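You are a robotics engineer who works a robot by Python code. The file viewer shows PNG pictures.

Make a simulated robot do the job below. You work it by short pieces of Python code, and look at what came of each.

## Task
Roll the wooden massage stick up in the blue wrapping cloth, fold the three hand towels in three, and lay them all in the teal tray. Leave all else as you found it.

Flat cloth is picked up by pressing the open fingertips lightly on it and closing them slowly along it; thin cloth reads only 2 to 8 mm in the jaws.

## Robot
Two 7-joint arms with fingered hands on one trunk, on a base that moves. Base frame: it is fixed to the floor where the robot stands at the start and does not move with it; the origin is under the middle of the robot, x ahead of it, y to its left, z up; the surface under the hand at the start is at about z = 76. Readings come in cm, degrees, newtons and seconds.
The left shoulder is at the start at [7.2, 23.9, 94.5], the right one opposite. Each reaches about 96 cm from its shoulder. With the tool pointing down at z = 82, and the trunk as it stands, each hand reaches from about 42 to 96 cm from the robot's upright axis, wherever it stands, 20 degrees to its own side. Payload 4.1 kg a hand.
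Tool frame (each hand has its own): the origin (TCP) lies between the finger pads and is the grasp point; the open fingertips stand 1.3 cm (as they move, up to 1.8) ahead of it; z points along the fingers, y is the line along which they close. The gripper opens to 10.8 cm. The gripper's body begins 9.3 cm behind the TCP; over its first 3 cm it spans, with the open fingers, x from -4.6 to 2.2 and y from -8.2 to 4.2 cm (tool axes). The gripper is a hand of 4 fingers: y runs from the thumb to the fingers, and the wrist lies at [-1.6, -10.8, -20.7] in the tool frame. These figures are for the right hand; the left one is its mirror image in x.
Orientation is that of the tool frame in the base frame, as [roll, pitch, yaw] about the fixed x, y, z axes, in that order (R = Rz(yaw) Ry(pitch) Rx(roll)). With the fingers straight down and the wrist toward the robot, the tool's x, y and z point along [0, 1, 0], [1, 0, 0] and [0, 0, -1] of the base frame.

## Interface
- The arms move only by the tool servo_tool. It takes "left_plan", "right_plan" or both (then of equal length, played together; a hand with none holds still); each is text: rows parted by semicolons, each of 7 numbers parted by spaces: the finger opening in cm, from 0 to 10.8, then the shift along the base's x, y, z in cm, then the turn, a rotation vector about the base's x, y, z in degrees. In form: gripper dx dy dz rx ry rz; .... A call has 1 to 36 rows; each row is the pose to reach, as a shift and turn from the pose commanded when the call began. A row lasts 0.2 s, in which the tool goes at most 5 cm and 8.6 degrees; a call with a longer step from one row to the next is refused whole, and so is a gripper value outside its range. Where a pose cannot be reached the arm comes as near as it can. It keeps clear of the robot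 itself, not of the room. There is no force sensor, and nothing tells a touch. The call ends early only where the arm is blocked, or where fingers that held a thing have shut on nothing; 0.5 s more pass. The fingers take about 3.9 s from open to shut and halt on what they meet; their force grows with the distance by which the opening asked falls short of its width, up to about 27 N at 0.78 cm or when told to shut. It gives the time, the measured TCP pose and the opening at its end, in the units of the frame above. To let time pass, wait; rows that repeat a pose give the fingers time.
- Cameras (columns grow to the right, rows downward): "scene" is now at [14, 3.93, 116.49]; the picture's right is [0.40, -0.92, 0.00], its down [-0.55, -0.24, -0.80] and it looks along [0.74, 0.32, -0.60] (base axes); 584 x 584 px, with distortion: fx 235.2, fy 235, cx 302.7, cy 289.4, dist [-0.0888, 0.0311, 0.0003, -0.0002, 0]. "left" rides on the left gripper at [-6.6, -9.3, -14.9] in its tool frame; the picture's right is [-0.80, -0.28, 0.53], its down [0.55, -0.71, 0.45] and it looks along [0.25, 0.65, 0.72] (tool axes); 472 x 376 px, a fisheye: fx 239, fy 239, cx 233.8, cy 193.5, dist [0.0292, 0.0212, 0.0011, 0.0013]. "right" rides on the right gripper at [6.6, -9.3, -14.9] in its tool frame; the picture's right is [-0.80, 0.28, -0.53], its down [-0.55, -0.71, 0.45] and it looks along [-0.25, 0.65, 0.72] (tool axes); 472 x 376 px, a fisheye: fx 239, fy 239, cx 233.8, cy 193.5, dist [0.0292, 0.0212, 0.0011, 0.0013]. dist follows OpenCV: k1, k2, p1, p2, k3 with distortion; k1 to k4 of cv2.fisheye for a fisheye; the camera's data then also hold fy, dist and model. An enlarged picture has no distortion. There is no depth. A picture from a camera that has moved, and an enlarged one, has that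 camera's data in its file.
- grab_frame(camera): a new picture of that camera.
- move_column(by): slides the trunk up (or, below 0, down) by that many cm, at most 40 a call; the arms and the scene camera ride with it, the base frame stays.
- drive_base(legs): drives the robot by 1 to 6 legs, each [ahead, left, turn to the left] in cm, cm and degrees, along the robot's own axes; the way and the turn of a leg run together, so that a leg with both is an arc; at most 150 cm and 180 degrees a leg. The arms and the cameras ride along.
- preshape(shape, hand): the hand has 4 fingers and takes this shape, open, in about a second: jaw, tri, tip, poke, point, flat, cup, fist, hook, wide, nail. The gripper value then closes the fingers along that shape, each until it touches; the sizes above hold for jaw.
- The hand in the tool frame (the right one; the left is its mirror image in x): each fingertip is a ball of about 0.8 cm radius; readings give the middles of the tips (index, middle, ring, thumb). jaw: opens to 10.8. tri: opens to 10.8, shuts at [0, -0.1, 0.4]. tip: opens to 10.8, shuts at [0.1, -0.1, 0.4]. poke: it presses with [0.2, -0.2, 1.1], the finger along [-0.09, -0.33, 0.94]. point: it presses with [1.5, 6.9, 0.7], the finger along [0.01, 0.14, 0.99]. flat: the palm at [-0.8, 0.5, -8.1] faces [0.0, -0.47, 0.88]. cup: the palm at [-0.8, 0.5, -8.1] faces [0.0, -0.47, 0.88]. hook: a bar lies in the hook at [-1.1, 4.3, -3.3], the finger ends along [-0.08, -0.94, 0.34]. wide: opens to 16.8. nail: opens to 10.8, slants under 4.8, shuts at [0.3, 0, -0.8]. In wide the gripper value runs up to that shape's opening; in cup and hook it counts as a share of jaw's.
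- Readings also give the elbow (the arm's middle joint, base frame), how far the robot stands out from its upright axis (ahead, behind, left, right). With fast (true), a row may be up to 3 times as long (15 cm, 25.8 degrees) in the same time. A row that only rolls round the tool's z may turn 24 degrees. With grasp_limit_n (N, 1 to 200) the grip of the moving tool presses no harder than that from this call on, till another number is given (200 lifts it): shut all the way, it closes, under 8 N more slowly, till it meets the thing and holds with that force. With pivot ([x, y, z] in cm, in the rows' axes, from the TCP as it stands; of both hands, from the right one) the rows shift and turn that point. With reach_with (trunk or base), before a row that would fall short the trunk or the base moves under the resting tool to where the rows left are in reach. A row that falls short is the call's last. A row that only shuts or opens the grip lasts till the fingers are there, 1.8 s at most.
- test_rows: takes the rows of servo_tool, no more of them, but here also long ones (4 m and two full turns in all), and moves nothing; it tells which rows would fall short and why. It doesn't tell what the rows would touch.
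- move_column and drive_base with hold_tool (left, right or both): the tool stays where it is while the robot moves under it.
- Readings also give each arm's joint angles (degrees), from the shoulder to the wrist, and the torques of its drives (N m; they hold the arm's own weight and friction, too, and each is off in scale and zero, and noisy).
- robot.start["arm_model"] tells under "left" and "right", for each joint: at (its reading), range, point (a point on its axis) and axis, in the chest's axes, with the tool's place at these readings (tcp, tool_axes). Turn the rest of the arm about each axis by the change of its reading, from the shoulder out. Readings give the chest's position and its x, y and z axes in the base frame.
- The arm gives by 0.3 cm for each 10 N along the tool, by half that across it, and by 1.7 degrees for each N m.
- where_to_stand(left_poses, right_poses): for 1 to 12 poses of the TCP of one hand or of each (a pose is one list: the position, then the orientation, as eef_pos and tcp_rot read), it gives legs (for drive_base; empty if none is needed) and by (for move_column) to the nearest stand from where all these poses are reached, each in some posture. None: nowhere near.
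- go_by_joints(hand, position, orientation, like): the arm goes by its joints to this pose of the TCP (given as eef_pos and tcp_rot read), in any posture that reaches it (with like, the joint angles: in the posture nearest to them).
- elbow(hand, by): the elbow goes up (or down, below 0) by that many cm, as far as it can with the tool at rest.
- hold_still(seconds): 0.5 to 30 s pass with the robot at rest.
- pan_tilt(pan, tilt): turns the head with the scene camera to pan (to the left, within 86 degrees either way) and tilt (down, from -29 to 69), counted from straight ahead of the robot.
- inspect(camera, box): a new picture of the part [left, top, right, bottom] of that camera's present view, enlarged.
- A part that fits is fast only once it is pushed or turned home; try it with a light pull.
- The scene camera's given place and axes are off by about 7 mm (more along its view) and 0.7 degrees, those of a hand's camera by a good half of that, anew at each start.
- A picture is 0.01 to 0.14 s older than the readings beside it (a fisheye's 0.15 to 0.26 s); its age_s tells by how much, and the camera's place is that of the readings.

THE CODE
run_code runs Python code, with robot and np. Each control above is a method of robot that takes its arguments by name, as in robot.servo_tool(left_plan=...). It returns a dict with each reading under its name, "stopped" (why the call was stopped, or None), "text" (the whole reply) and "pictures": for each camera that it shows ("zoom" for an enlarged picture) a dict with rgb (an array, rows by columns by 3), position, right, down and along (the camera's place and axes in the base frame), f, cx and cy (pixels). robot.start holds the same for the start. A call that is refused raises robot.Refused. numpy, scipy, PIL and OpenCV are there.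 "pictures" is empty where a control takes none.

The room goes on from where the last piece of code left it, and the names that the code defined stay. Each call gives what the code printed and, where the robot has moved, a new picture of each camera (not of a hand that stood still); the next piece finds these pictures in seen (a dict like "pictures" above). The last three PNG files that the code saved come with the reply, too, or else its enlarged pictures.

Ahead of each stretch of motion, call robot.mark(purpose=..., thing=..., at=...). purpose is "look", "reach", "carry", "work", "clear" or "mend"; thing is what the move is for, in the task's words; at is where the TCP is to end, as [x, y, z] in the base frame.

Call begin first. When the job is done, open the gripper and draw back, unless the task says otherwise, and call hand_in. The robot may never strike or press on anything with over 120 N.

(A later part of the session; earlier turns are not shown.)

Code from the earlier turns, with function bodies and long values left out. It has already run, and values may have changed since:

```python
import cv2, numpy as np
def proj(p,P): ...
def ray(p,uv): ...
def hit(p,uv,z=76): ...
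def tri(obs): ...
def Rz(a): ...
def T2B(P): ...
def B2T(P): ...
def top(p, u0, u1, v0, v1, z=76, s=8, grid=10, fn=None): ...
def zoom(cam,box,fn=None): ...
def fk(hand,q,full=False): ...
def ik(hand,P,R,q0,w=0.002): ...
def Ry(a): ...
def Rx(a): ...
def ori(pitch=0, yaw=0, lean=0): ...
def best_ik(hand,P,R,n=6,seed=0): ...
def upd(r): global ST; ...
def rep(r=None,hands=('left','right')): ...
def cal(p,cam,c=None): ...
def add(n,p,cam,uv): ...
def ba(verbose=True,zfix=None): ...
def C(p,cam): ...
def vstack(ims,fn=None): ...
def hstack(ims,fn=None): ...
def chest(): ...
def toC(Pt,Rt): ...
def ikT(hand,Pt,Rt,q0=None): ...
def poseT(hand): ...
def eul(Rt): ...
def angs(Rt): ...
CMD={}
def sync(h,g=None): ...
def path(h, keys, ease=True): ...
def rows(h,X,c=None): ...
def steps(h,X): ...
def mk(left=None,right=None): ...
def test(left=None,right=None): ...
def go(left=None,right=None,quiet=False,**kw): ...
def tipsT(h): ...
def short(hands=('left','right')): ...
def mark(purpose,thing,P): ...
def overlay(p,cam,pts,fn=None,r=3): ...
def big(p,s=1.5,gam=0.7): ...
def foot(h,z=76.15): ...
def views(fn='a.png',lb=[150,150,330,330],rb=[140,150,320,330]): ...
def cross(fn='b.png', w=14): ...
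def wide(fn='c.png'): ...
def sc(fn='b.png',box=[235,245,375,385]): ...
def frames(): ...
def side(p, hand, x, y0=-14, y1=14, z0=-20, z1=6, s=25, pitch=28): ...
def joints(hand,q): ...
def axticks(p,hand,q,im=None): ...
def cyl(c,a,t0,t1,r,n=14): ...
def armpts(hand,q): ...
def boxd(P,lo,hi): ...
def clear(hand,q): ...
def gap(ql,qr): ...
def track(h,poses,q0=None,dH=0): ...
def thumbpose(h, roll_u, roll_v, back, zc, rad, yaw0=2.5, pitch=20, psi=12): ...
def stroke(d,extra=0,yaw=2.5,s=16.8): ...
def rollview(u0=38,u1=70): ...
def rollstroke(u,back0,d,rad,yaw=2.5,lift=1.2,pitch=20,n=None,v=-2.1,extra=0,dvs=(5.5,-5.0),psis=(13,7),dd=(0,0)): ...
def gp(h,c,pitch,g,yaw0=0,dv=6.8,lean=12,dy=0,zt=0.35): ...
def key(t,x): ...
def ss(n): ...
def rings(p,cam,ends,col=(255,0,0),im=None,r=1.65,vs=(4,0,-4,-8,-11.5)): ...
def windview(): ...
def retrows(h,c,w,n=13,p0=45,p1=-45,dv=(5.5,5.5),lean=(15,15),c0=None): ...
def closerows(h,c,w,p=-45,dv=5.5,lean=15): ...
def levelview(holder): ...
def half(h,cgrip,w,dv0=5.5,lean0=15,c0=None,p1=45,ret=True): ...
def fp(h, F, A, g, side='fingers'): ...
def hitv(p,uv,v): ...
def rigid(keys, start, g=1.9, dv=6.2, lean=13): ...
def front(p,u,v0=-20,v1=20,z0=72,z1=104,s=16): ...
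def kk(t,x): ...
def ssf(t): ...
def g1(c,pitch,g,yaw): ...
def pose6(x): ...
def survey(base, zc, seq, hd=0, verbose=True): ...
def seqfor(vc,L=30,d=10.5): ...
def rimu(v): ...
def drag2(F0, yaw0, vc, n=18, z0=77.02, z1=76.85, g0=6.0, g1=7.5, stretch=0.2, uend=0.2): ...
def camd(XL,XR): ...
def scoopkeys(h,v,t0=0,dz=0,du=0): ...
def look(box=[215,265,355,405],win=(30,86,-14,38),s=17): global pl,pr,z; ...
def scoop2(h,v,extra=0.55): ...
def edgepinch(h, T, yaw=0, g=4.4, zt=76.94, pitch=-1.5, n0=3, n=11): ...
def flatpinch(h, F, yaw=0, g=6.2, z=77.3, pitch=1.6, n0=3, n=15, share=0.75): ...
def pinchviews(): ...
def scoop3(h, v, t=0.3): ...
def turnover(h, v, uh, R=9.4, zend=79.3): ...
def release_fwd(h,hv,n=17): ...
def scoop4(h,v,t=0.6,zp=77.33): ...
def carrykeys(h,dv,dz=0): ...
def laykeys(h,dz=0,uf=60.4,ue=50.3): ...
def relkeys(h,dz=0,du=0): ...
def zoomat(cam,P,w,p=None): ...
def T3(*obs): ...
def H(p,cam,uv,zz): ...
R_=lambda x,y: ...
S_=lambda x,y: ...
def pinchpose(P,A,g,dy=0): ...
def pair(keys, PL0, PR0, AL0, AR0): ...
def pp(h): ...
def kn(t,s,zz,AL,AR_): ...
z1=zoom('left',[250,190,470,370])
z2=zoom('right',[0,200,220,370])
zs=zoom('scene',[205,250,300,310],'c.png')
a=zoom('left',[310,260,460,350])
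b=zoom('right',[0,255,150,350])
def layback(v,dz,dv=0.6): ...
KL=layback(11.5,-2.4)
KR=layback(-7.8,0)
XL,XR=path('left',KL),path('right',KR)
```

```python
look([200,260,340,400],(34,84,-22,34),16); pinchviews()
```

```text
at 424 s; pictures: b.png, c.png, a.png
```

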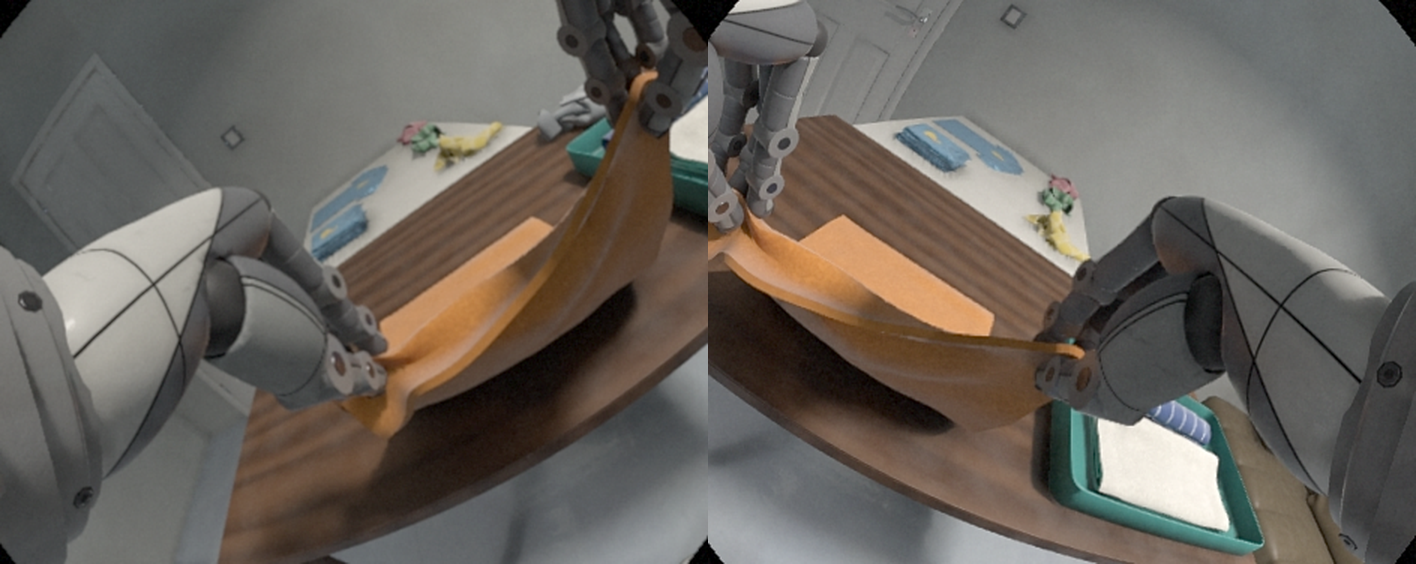

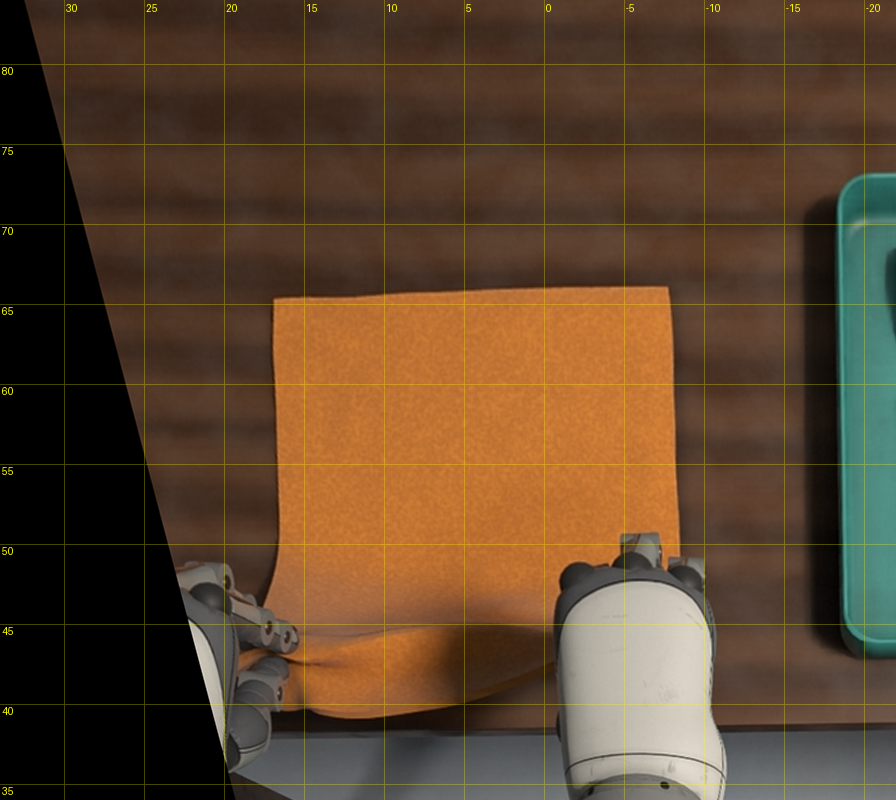

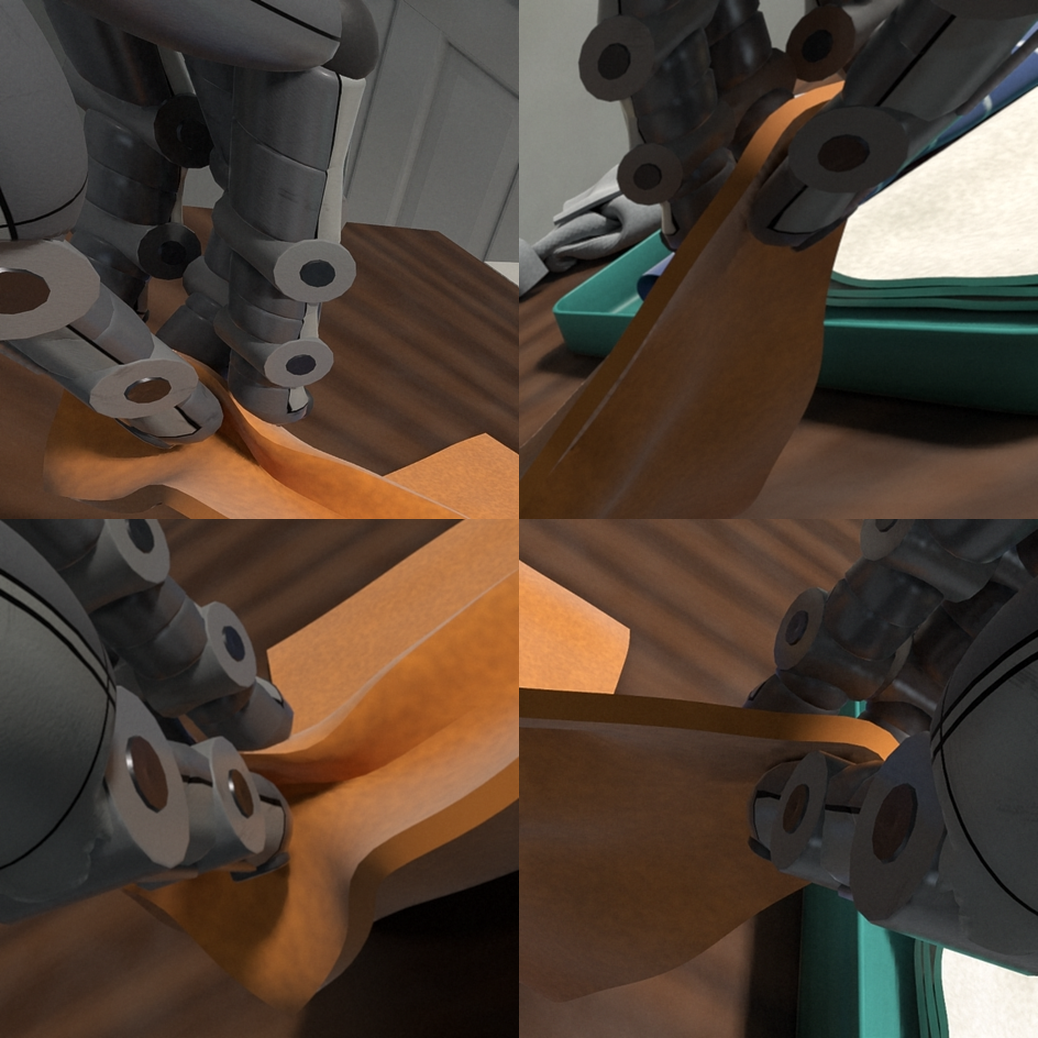

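```python
a=zoom('right',[0,110,100,210]); c=zoom('left',[205,205,305,305]); 
b=zoom('left',[390,20,470,150]); d=zoom('right',[190,195,290,295])
vstack([hstack([big(a,1.3,0.8),big(c,1.3,0.8)]),hstack([big(b,1.3,0.8),big(d,1.3,0.8)])],'a.png')
print(a['rgb'].shape,b['rgb'].shape, pp('left'),pp('right'))
```

```text
(472, 472, 3) (472, 472, 3) [39.45 12.1  90.28] [39.45 -7.2  92.68]
at 424 s; pictures: a.png
```

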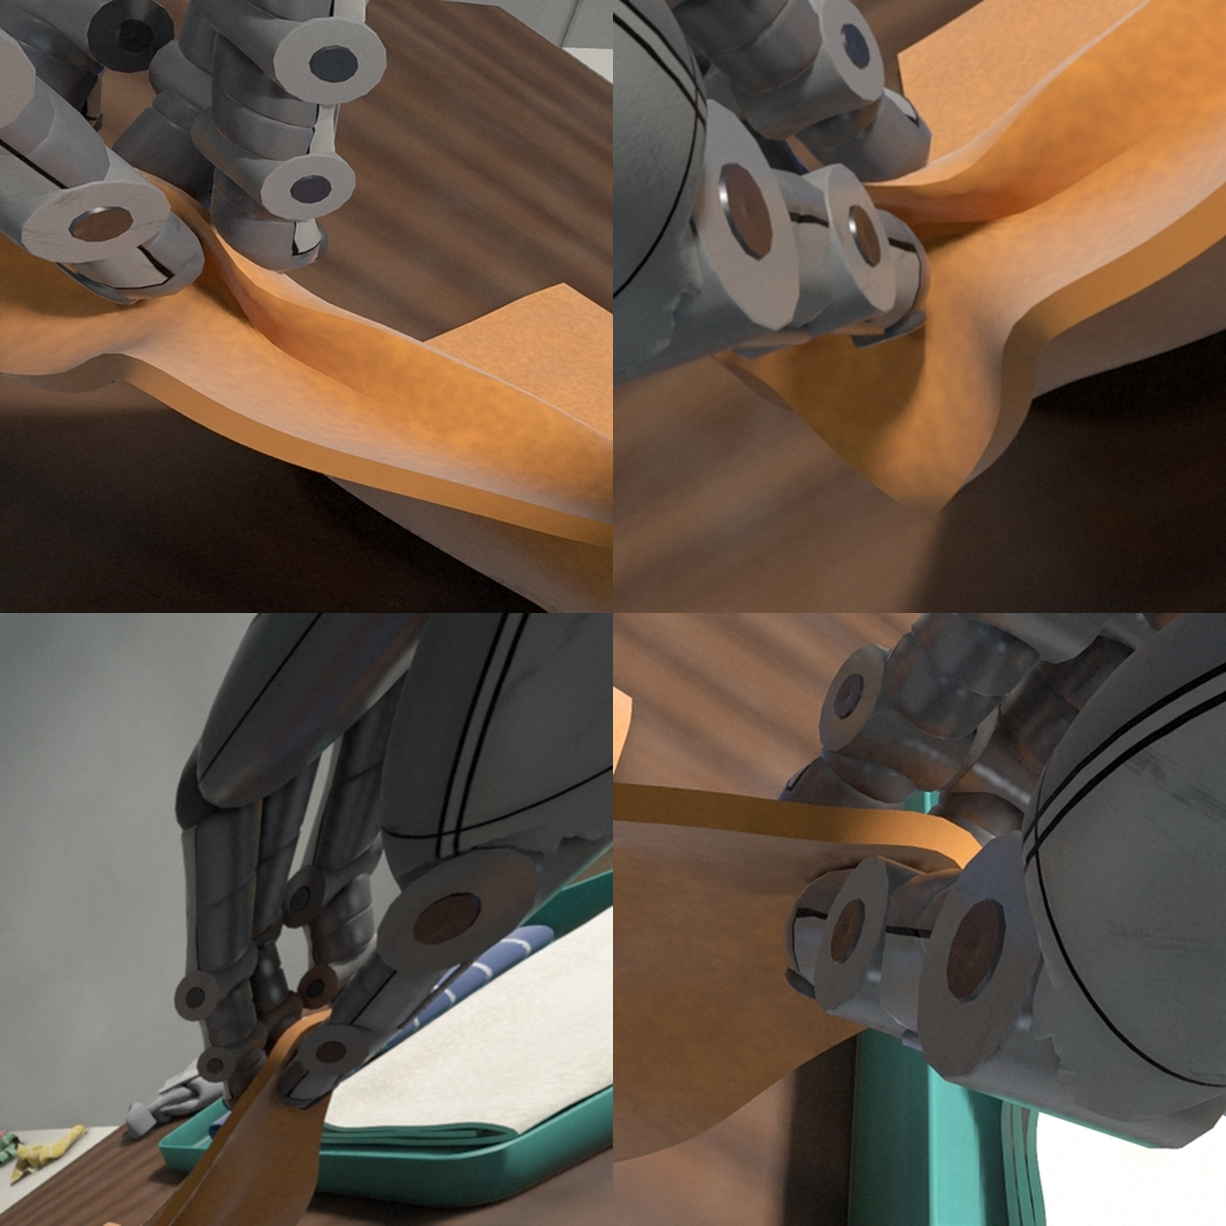

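```python
a=zoom('right',[0,55,100,155]); s=1.1
print(T3((a,'right',(50/s,492/s)),(c,'left',((937-613)/1.3,512/1.3))))
print(T3((a,'right',(160/s,488/s)),(c,'left',((1020-613)/1.3,322/1.3))))
print(T3((a,'right',(72/s,392/s)),(c,'left',((722-613)/1.3,358/1.3))))
```

```text
(array([37.6, 13.4, 86.1]), [0.05, 0.05])
(array([36.6, 10.1, 89.2]), [0.09, 0.09])
(array([38.9, 14.5, 88.8]), [0.61, 0.61])
at 424 s; pictures: 708_zoom.png
```

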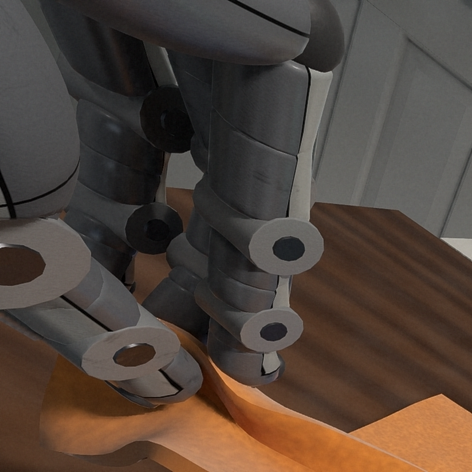

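```python
KR=[(3,[42.3,-6.9,88.6],[8,0.5,0],0),(7,[47.0,-6.5,83.8],[-15,1,0],0),(11,[49.4,-6.35,78.6],[-33,1.4,0],0)]
KL=[(3,[41.4,12.5,86.3],[8,0.5,0],0),(7,[45.0,13.0,82.2],[-15,1,0],0),(11,[46.7,13.15,78.6],[-33,1.4,0],0)]
XL,XR=path('left',KL),path('right',KR)
test(XL,XR); print(camd(XL,XR))
for h,x in (('left',XL),('right',XR)):
    tr=track(h,[(y[:3],y[3:6]) for y in x]); print(h,tr[-1][0].round(),max(np.max(t[1]) for t in tr),tr[-1][2])
```

```text
rows 11 {'left': (np.float64(1.88), np.float64(6.57)), 'right': (np.float64(2.07), np.float64(6.57))}
every row is in reach
left fingertips at the last pose, as now bent (base frame): [[39.5, 27.6, 78.0], [38.9, 29.4, 78.0], [38.2, 31.1, 78.5], [38.0, 28.0, 78.9]]
right fingertips at the last pose, as now bent (base frame): [[48.5, 12.2, 77.9], [49.3, 10.4, 77.9], [49.6, 8.7, 78.6], [47.7, 11.0, 78.9]]
[6.6 6.6 6.7 6.7 6.7 6.7 6.7 6.7 6.7 6.7 6.7]
left [ 36.  58. -89. 109.  38. -56.  79.] 0.00021450692061044066 {'table': np.float64(20.9), 'tray': np.float64(33.1), 'W': array([ 48.9,  14.8, 101.9]), 'a6': array([-0.97, -0.22, -0.07])}
right [ 22.  -1. -57.  80.  14. -90.  61.] 0.00012052197641465371 {'table': np.float64(18.9), 'tray': np.float64(16.1), 'W': array([ 51.6,  -7.9, 101.8]), 'a6': array([-0.89,  0.46, -0.06])}
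at 424 s; pictures: scene
```

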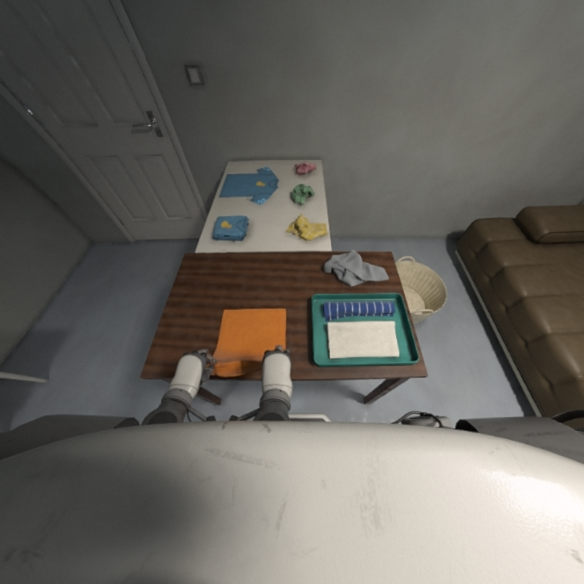

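```python
mark('work','orange hand towel',KR[-1][1])
go(XL,XR)
```

```text
t 427.3 left P [46.69 13.04 78.59] A [-33.    1.5  -0.1] err [-0.01 -0.11 -0.01] w 0.0 cmd 0.0 q [ 35  58 -88 110  38 -57  79] tq [13.02 10.96  5.3   4.35 -1.03  0.2   0.01]
     tool tips [[-0.88, 0.22, 0.4], [0.98, 0.34, 0.46], [2.81, 0.11, 0.07], [-0.05, -1.24, 0.57]] tip z [77.34 77.22 77.67 77.99]
t 427.3 right P [49.45 -6.32 78.59] A [-33.    1.2  -0.2] err [ 0.05  0.03 -0.01] w 0.03 cmd 0.0 q [ 22  -1 -57  81  14 -90  61] tq [12.84 -6.24  2.88  8.65 -1.05  0.15  0.06]
     tool tips [[0.88, 0.61, 0.41], [-1.04, 0.58, 0.42], [-2.7, 0.1, -0.03], [0.11, -0.77, 0.34]] tip z [77.11 77.13 77.77 77.92]
at 427 s; pictures: scene, right, left
```

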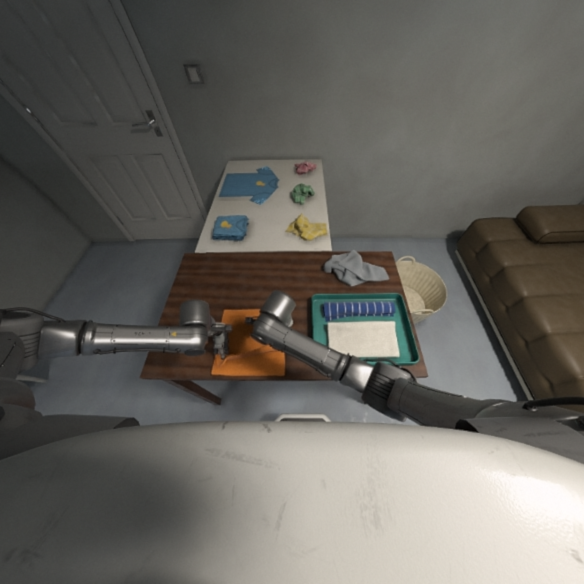

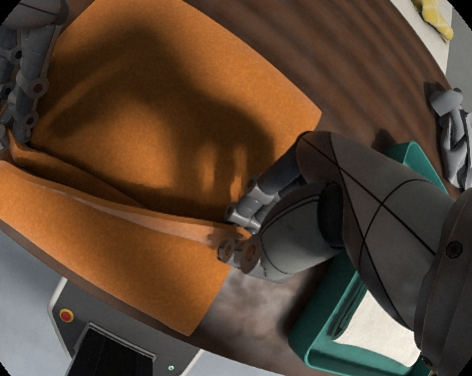

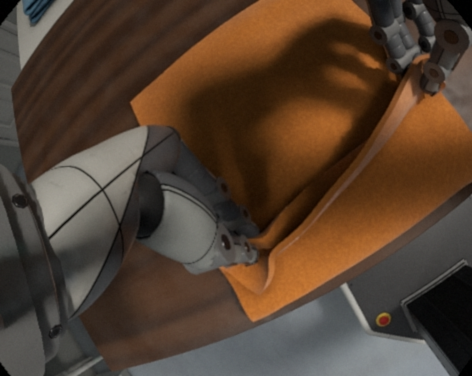

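```python
look([200,280,320,400],(34,74,-16,26),20); pinchviews()
```

```text
at 427 s; pictures: b.png, c.png, a.png
```

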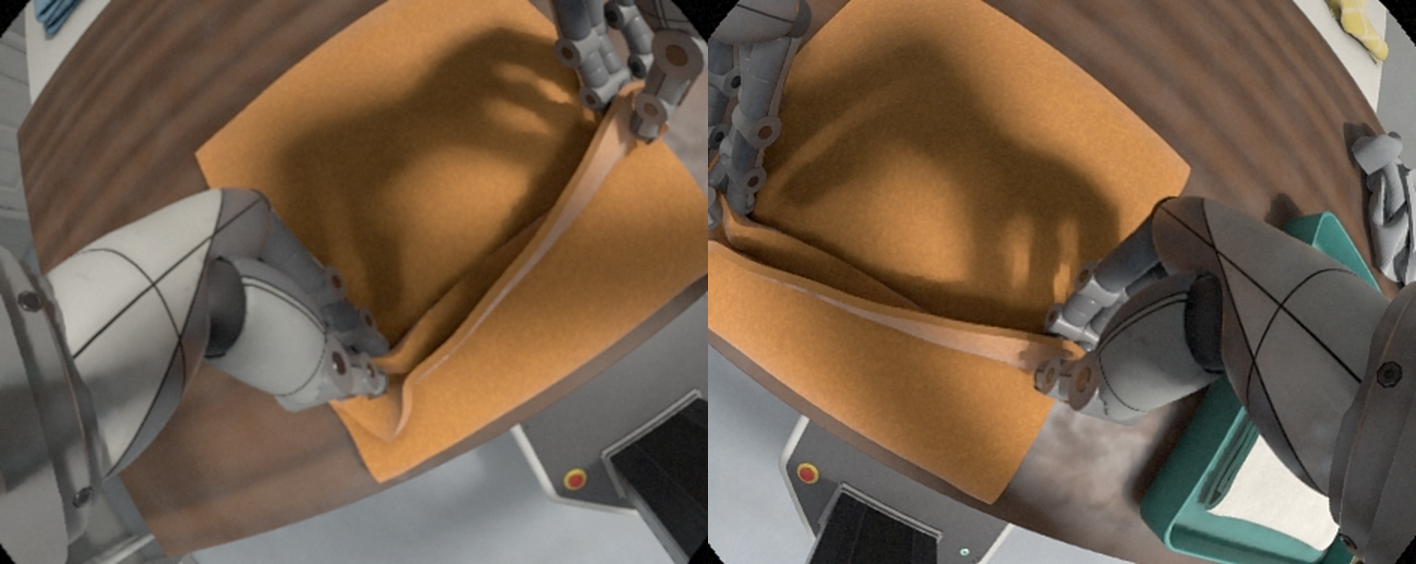

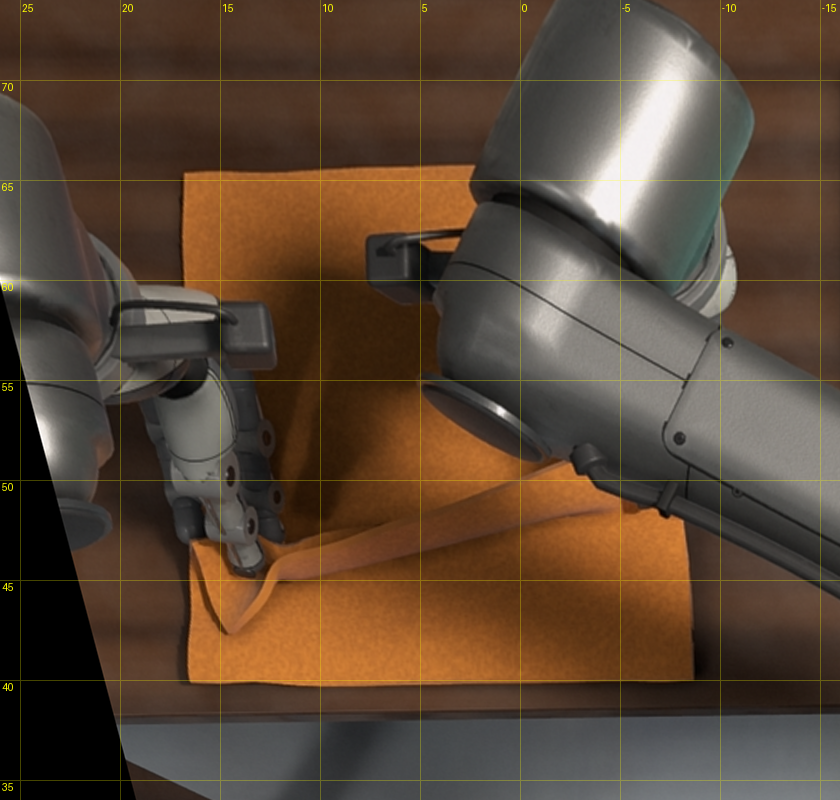

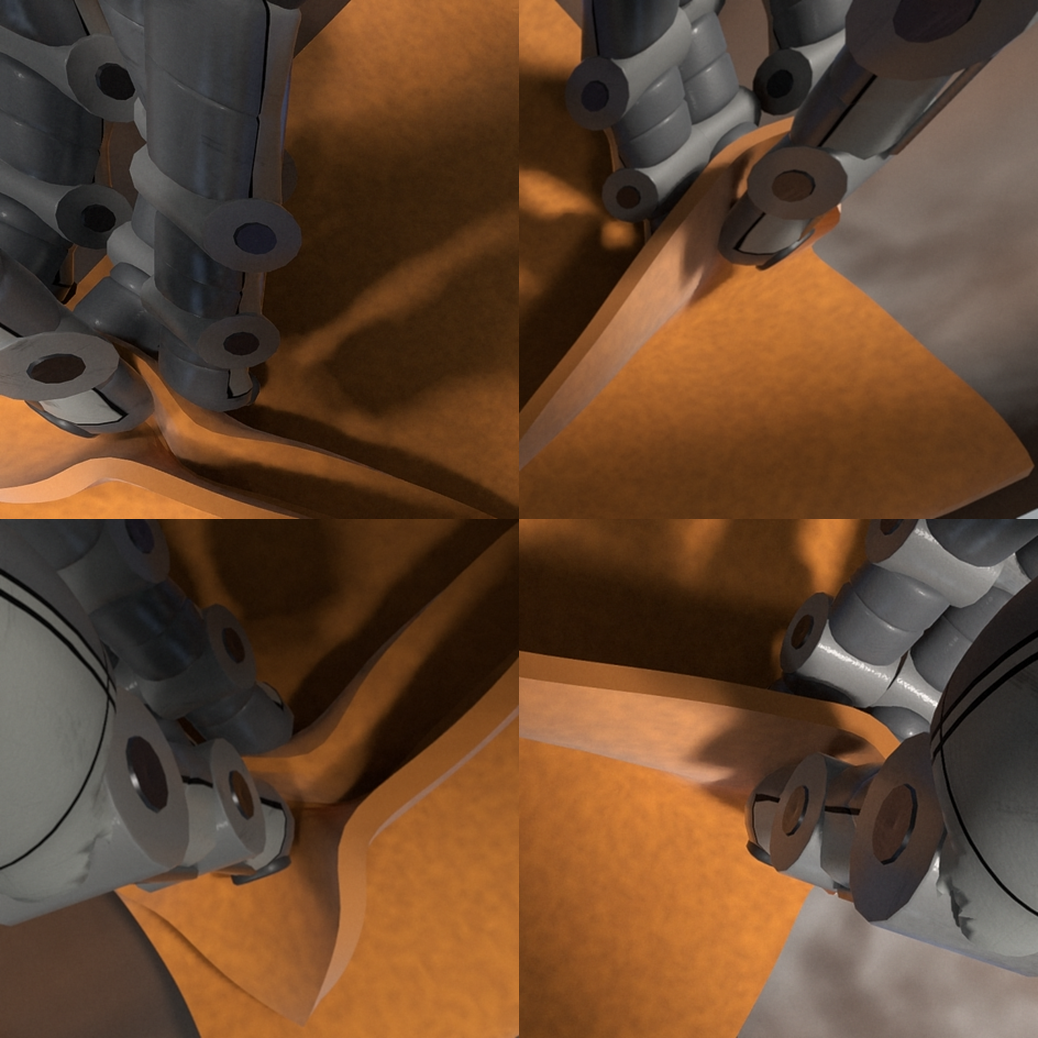

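```python
def release_fwd2(h,hv,du=3.8,n=19,dz=0):
    c=CMD[h].copy()
    return [(2,c[:3]+[0.25,0,-0.05],None,1.2),(4,c[:3]+[1.0,0,0],None,2.3),(8,c[:3]+[du,0,0.7],[-28,c[4],0],4.0),(12,[c[0]+du*0.55,(c[1]+hv[1])/2,84.5+dz],[-12,c[4],0],5.8),kk(n,hv)]
hvL=fp('left',[43.3,13.6,83.5],[22,0.6,0],7.2); hvR=fp('right',[43.3,-5.8,83.5],[22,0.6,0],7.2)
KL=release_fwd2('left',hvL,du=6.0); KR=release_fwd2('right',hvR,du=3.8)
XL,XR=path('left',KL),path('right',KR)
test(XL,XR); print(camd(XL,XR))
mark('clear','orange hand towel',hvR[:3])
go(XL,XR)
```

```text
rows 19 {'left': (np.float64(1.99), np.float64(5.94)), 'right': (np.float64(2.33), np.float64(5.94))}
every row is in reach
left fingertips at the last pose, as now bent (base frame): [[32.6, 25.5, 81.9], [32.0, 27.3, 81.9], [31.1, 28.9, 82.2], [31.0, 25.9, 81.3]]
right fingertips at the last pose, as now bent (base frame): [[39.0, 9.1, 82.1], [39.7, 7.4, 82.1], [39.7, 5.6, 82.3], [38.0, 8.0, 81.7]]
[6.7 6.7 6.7 6.7 6.6 6.4 6.3 6.3 6.3 6.3 6.3 6.4 6.4 6.4 6.3 6.3 6.2 6.2 6.2]
t 432.3 left P [39.05 13.48 82.19] A [22.2  0.6 -0.3] err [-0.02 -0.08 -0.02] w 7.08 cmd 7.2 q [ -2  60 -80 109 -63 -63 123] tq [ 2.   10.47  2.1   7.02 -1.13 -0.29  0.01]
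     tool tips [[-0.94, 4.26, 0.45], [1.05, 4.25, 0.4], [2.73, 4.44, 0.02], [0.42, -4.26, 0.25]] tip z [82.59 82.62 83.03 79.55]
t 432.3 right P [39.04 -5.85 82.21] A [22.1  0.5  0. ] err [-0.04 -0.   -0.  ] w 7.1 cmd 7.2 q [  5   8 -89  89 -55 -85  97] tq [ 5.16 -6.37  1.64  8.88 -1.35  0.09  0.05]
     tool tips [[0.94, 4.26, 0.44], [-1.04, 4.33, 0.42], [-2.79, 4.4, 0.05], [-0.44, -4.32, 0.24]] tip z [82.61 82.65 83.02 79.56]
at 432 s; pictures: scene, right, left
```

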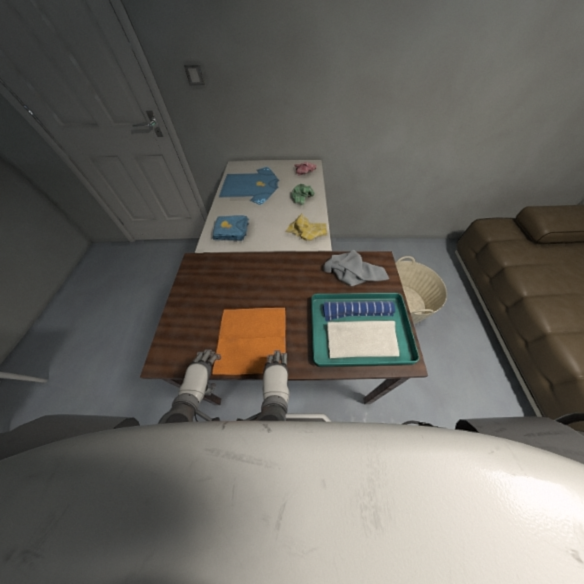

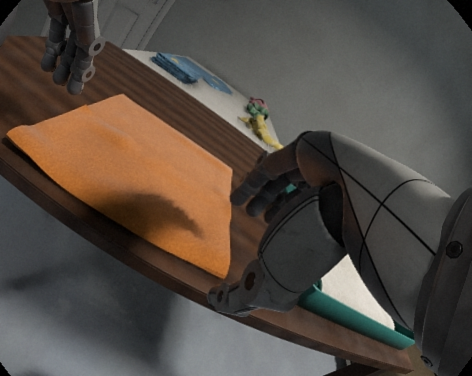

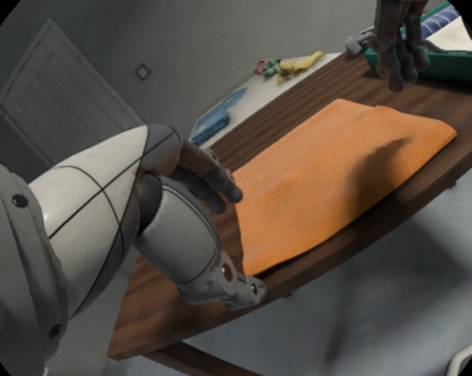

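```python
look([200,280,320,400],(34,74,-16,26),20)
```

```text
at 432 s; pictures: b.png, c.png
```

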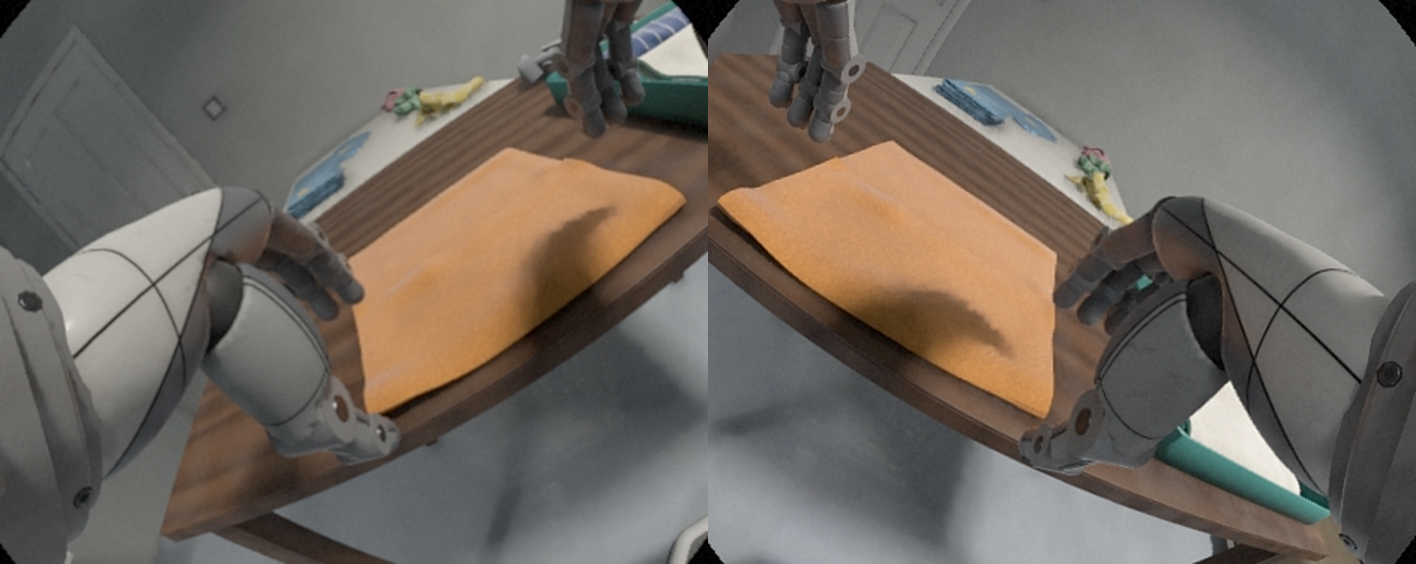

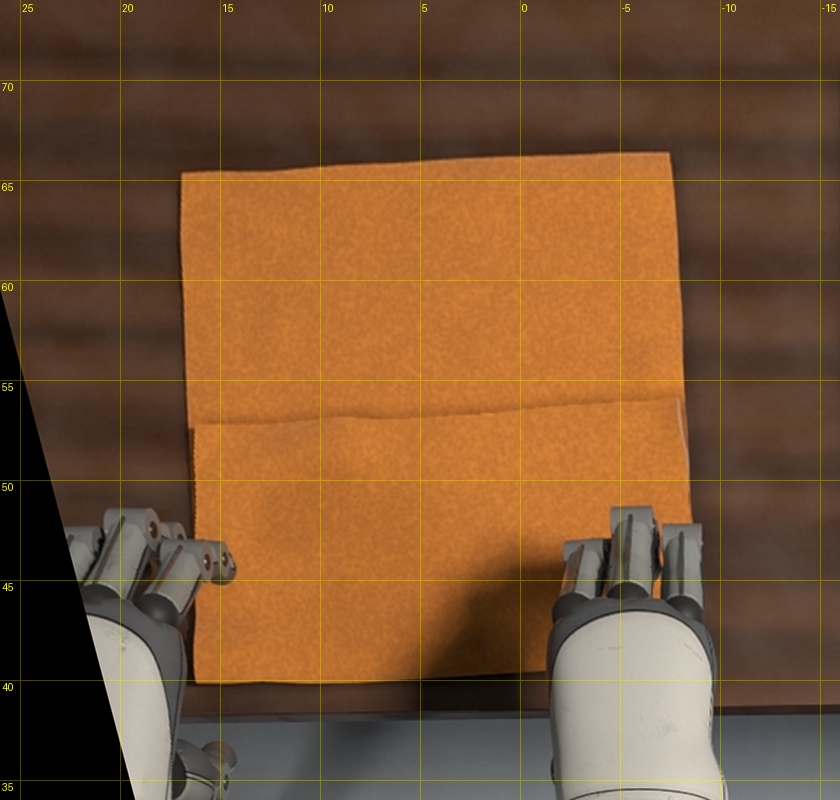

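```python
K={}
for h,u0,v in (('left',42.95,13.5),('right',43.6,-5.9)):
    ue=rimu(v)
    K[h]=[kk(3,fp(h,[u0,v,78.0],[36,0.5,0],7.5)),kk(5,fp(h,[u0,v,77.05],[38,0,0],7.5)),kk(12,fp(h,[ue+0.2,v,77.05],[38,0,0],7.5))]
XL,XR=path('left',K['left']),path('right',K['right'])
test(XL,XR); print(camd(XL,XR))
mark('reach','orange hand towel',XR[4,:3]); go(XL[:5],XR[:5])
mark('work','orange hand towel',XR[-1,:3]); go(XL[5:],XR[5:])
```

```text
rows 12 {'left': (np.float64(2.77), np.float64(5.93)), 'right': (np.float64(2.78), np.float64(5.93))}
every row is in reach
left fingertips at the last pose, as now bent (base frame): [[31.8, 25.1, 76.9], [31.1, 26.9, 76.9], [30.3, 28.5, 77.3], [24.9, 24.1, 71.7]]
right fingertips at the last pose, as now bent (base frame): [[38.1, 8.8, 76.9], [38.8, 7.0, 76.9], [39.2, 5.3, 77.3], [32.2, 5.1, 71.7]]
[6.2 6.2 6.2 6.2 6.2 6.2 6.2 6.2 6.2 6.2 6.2 6.2]
t 433.8 left P [38.98 13.38 74.71] A [38.5  0.1  0.2] err [-0.14 -0.12  0.15] w 7.69 cmd 7.5 q [ -2  47 -82  80 -85 -71 145] tq [ 0.21  8.69  1.09  3.4   0.05  0.25 -0.03]
     tool tips [[-0.93, 4.64, 0.44], [1.03, 4.68, 0.5], [2.75, 4.69, 0.02], [0.51, -4.55, 0.36]] tip z [76.45 76.44 76.82 70.8 ]
t 433.8 right P [39.68 -5.86 74.72] A [38.4 -0.1 -0.1] err [-0.09  0.04  0.16] w 7.59 cmd 7.5 q [  6   2 -95  58 -70 -84 124] tq [ 3.24 -6.18  2.06  7.34 -0.26 -0.06 -0.02]
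     tool tips [[0.88, 4.62, 0.42], [-0.85, 4.7, 0.36], [-2.79, 4.55, -0.11], [-0.5, -4.54, 0.3]] tip z [76.46 76.56 76.84 70.87]
t 435.7 left P [34.95 13.39 74.78] A [38.7 -0.   0.2] err [ 0.05 -0.11  0.22] w 7.6 cmd 7.5 q [ -6  47 -82  80 -88 -74 146] tq [-3.28  9.35 -0.83  2.4   0.3   0.58 -0.04]
     tool tips [[-0.91, 4.51, 0.49], [1.0, 4.53, 0.4], [2.75, 4.69, 0.02], [0.51, -4.55, 0.36]] tip z [76.41 76.5  76.91 70.86]
t 435.7 right P [35.2  -5.87 74.77] A [38.5 -0.1  0. ] err [0.03 0.03 0.21] w 7.58 cmd 7.5 q [  2   2 -97  59 -72 -87 124] tq [-0.07 -5.46 -0.25  5.46  0.09  0.37 -0.02]
     tool tips [[0.91, 4.48, 0.53], [-1.02, 4.5, 0.4], [-2.79, 4.55, -0.11], [-0.5, -4.54, 0.3]] tip z [76.34 76.46 76.89 70.91]
at 436 s; pictures: scene, right, left
```

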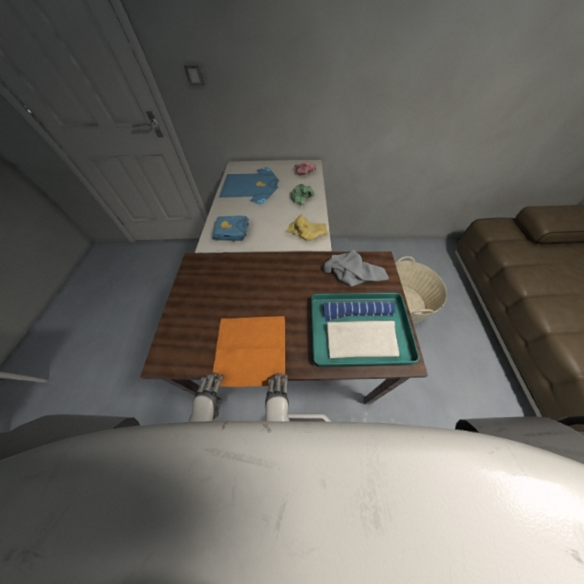

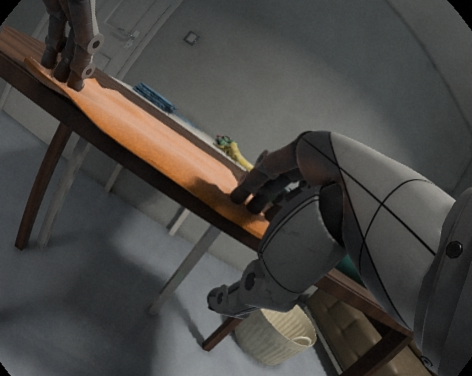

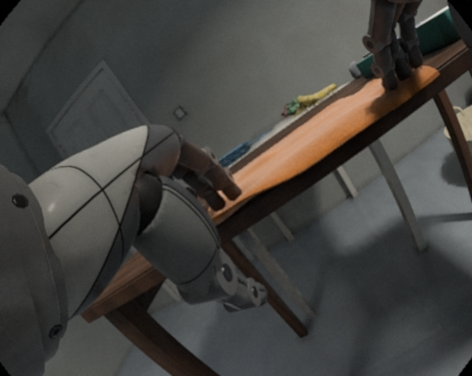

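```python
look([200,280,320,400],(30,70,-16,26),20); z1=zoom('right',[10,40,120,140]); z2=zoom('left',[355,40,455,130]); hstack([big(z1,1.3,.8),big(z2,1.3,.8)],'a.png')
```

```text
at 436 s; pictures: b.png, c.png, a.png
```

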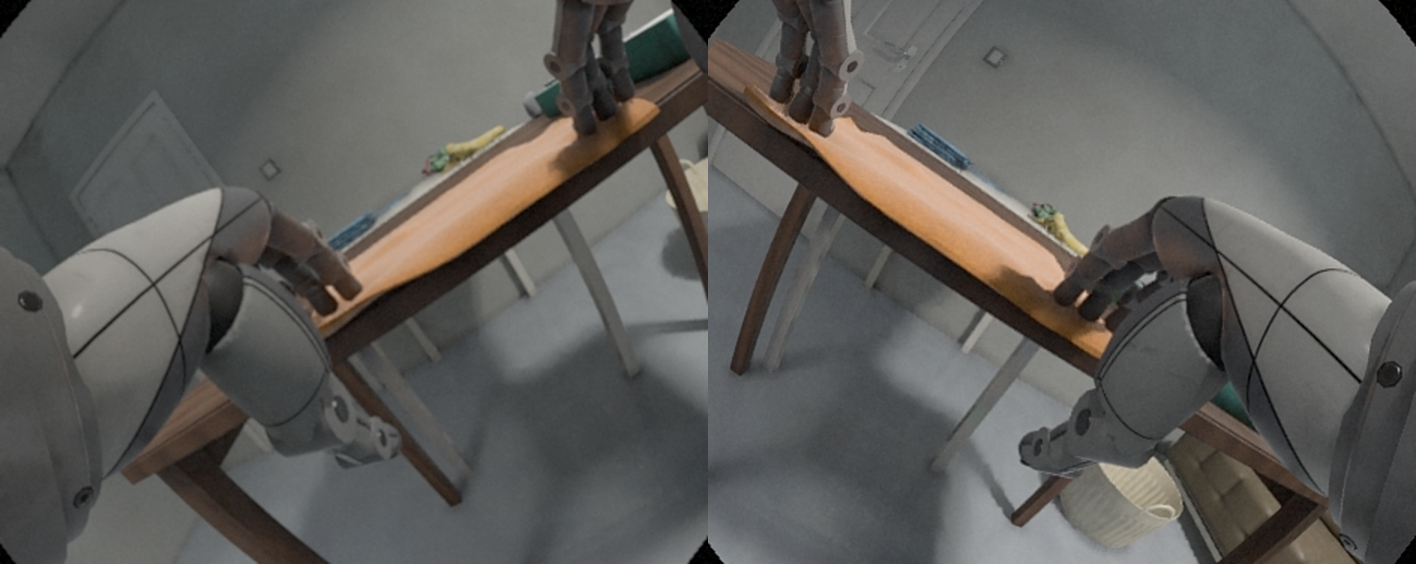

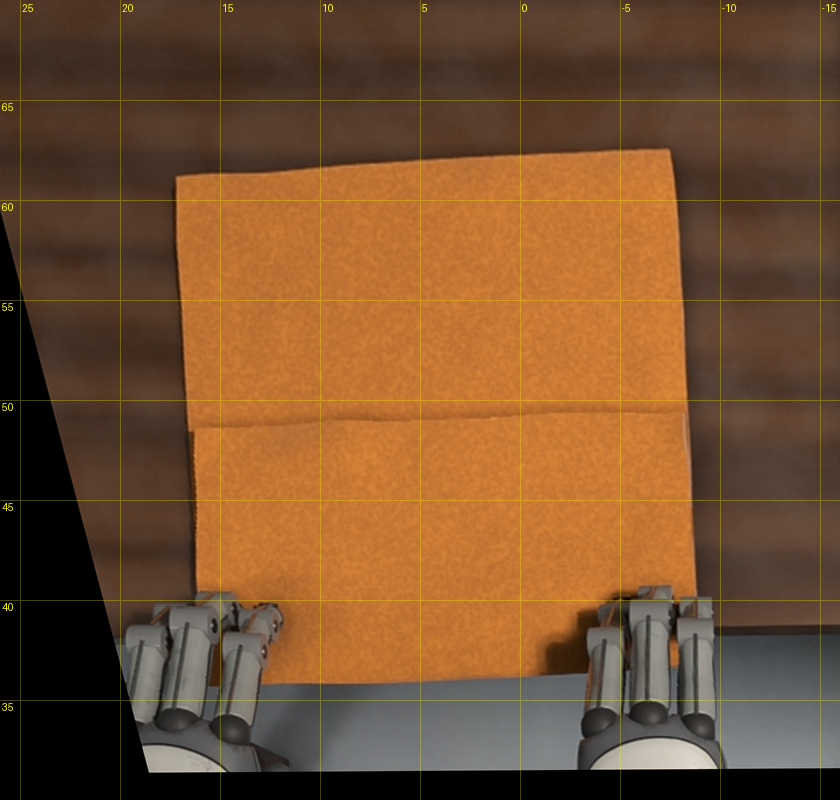

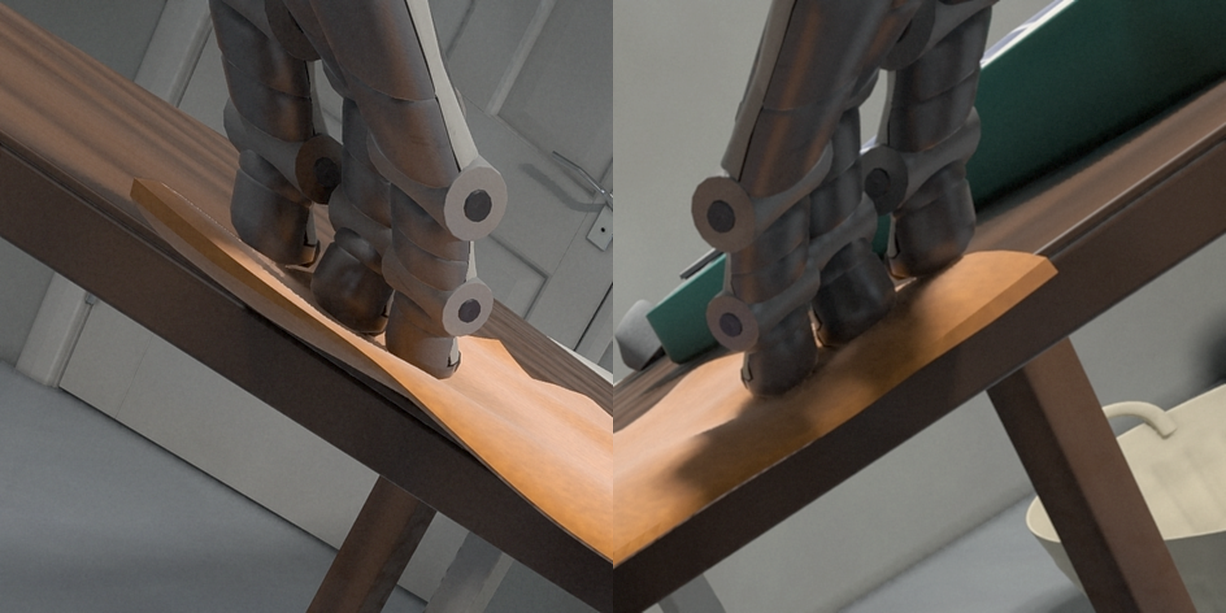

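```python
KL=scoop3('left',13.5); KR=scoop3('right',-5.9)
test(KL,KR)
mark('reach','orange hand towel',KR[-1][1])
go(KL,KR,grasp_limit_n=10)
```

```text
rows 17 {'left': (np.float64(0.59), np.float64(4.89)), 'right': (np.float64(0.59), np.float64(4.89))}
right hand would fall short: row 6, 7, 8, 9, 10 (row 6: the arm would meet the robot's body; short by 0.7 cm and 4.0 degrees; the last pose is in reach with the trunk moved by -5.0 cm; with reach_with the robot looks for a place from which the rows are in reach)
left fingertips at the last pose, as now bent (base frame): [[33.0, 25.6, 80.6], [32.3, 27.3, 80.6], [31.4, 28.9, 80.9], [28.4, 25.4, 72.7]]
right fingertips at the last pose, as now bent (base frame): [[39.4, 9.3, 80.5], [40.0, 7.5, 80.6], [40.3, 5.7, 80.9], [35.7, 6.4, 72.7]]
t 437.4 left P [37.13 13.4  75.27] A [61.9 -0.1  0.2] err [-0.22 -0.1  -1.52] w 5.27 cmd 0.0 q [  -4   36  -80   56 -101  -93  160] tq [ 0.42  7.04  1.12  2.87 -0.24 -0.57  0.05]
     tool tips [[-0.83, 3.33, 0.35], [1.05, 3.62, 0.39], [2.81, 3.47, -0.02], [0.32, -3.33, 0.38]] tip z [77.24 77.48 77.55 71.35]
t 437.4 right P [36.79 -5.93 75.15] A [57.9  0.1 -0.2] err [-0.84 -0.03 -1.64] w 5.41 cmd 0.0 q [  2  -6 -97  33 -85 -97 141] tq [ 1.91 -7.98  0.59  6.35 -0.66 -0.78  0.14]
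     tool tips [[0.88, 3.53, 0.36], [-0.94, 3.52, 0.37], [-2.85, 3.27, 0.02], [-0.35, -3.42, 0.32]] tip z [77.15 77.14 77.12 71.28]
at 437 s; pictures: scene, right, left
```

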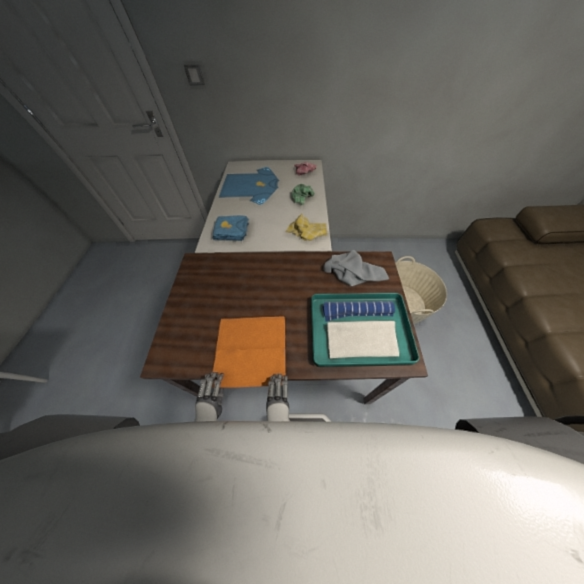

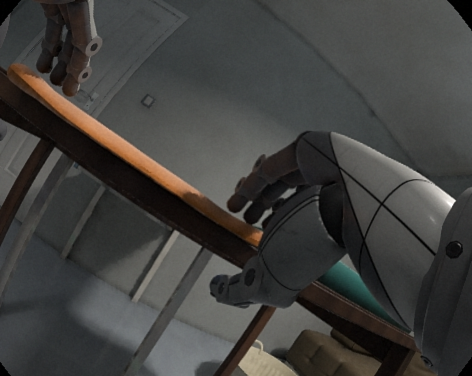

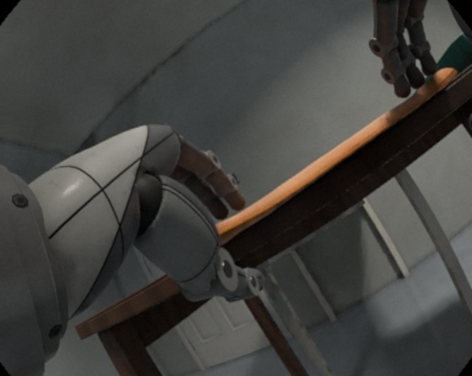

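```python
look([200,280,320,400],(30,70,-16,26),20); pinchviews()
```

```text
at 437 s; pictures: b.png, c.png, a.png
```

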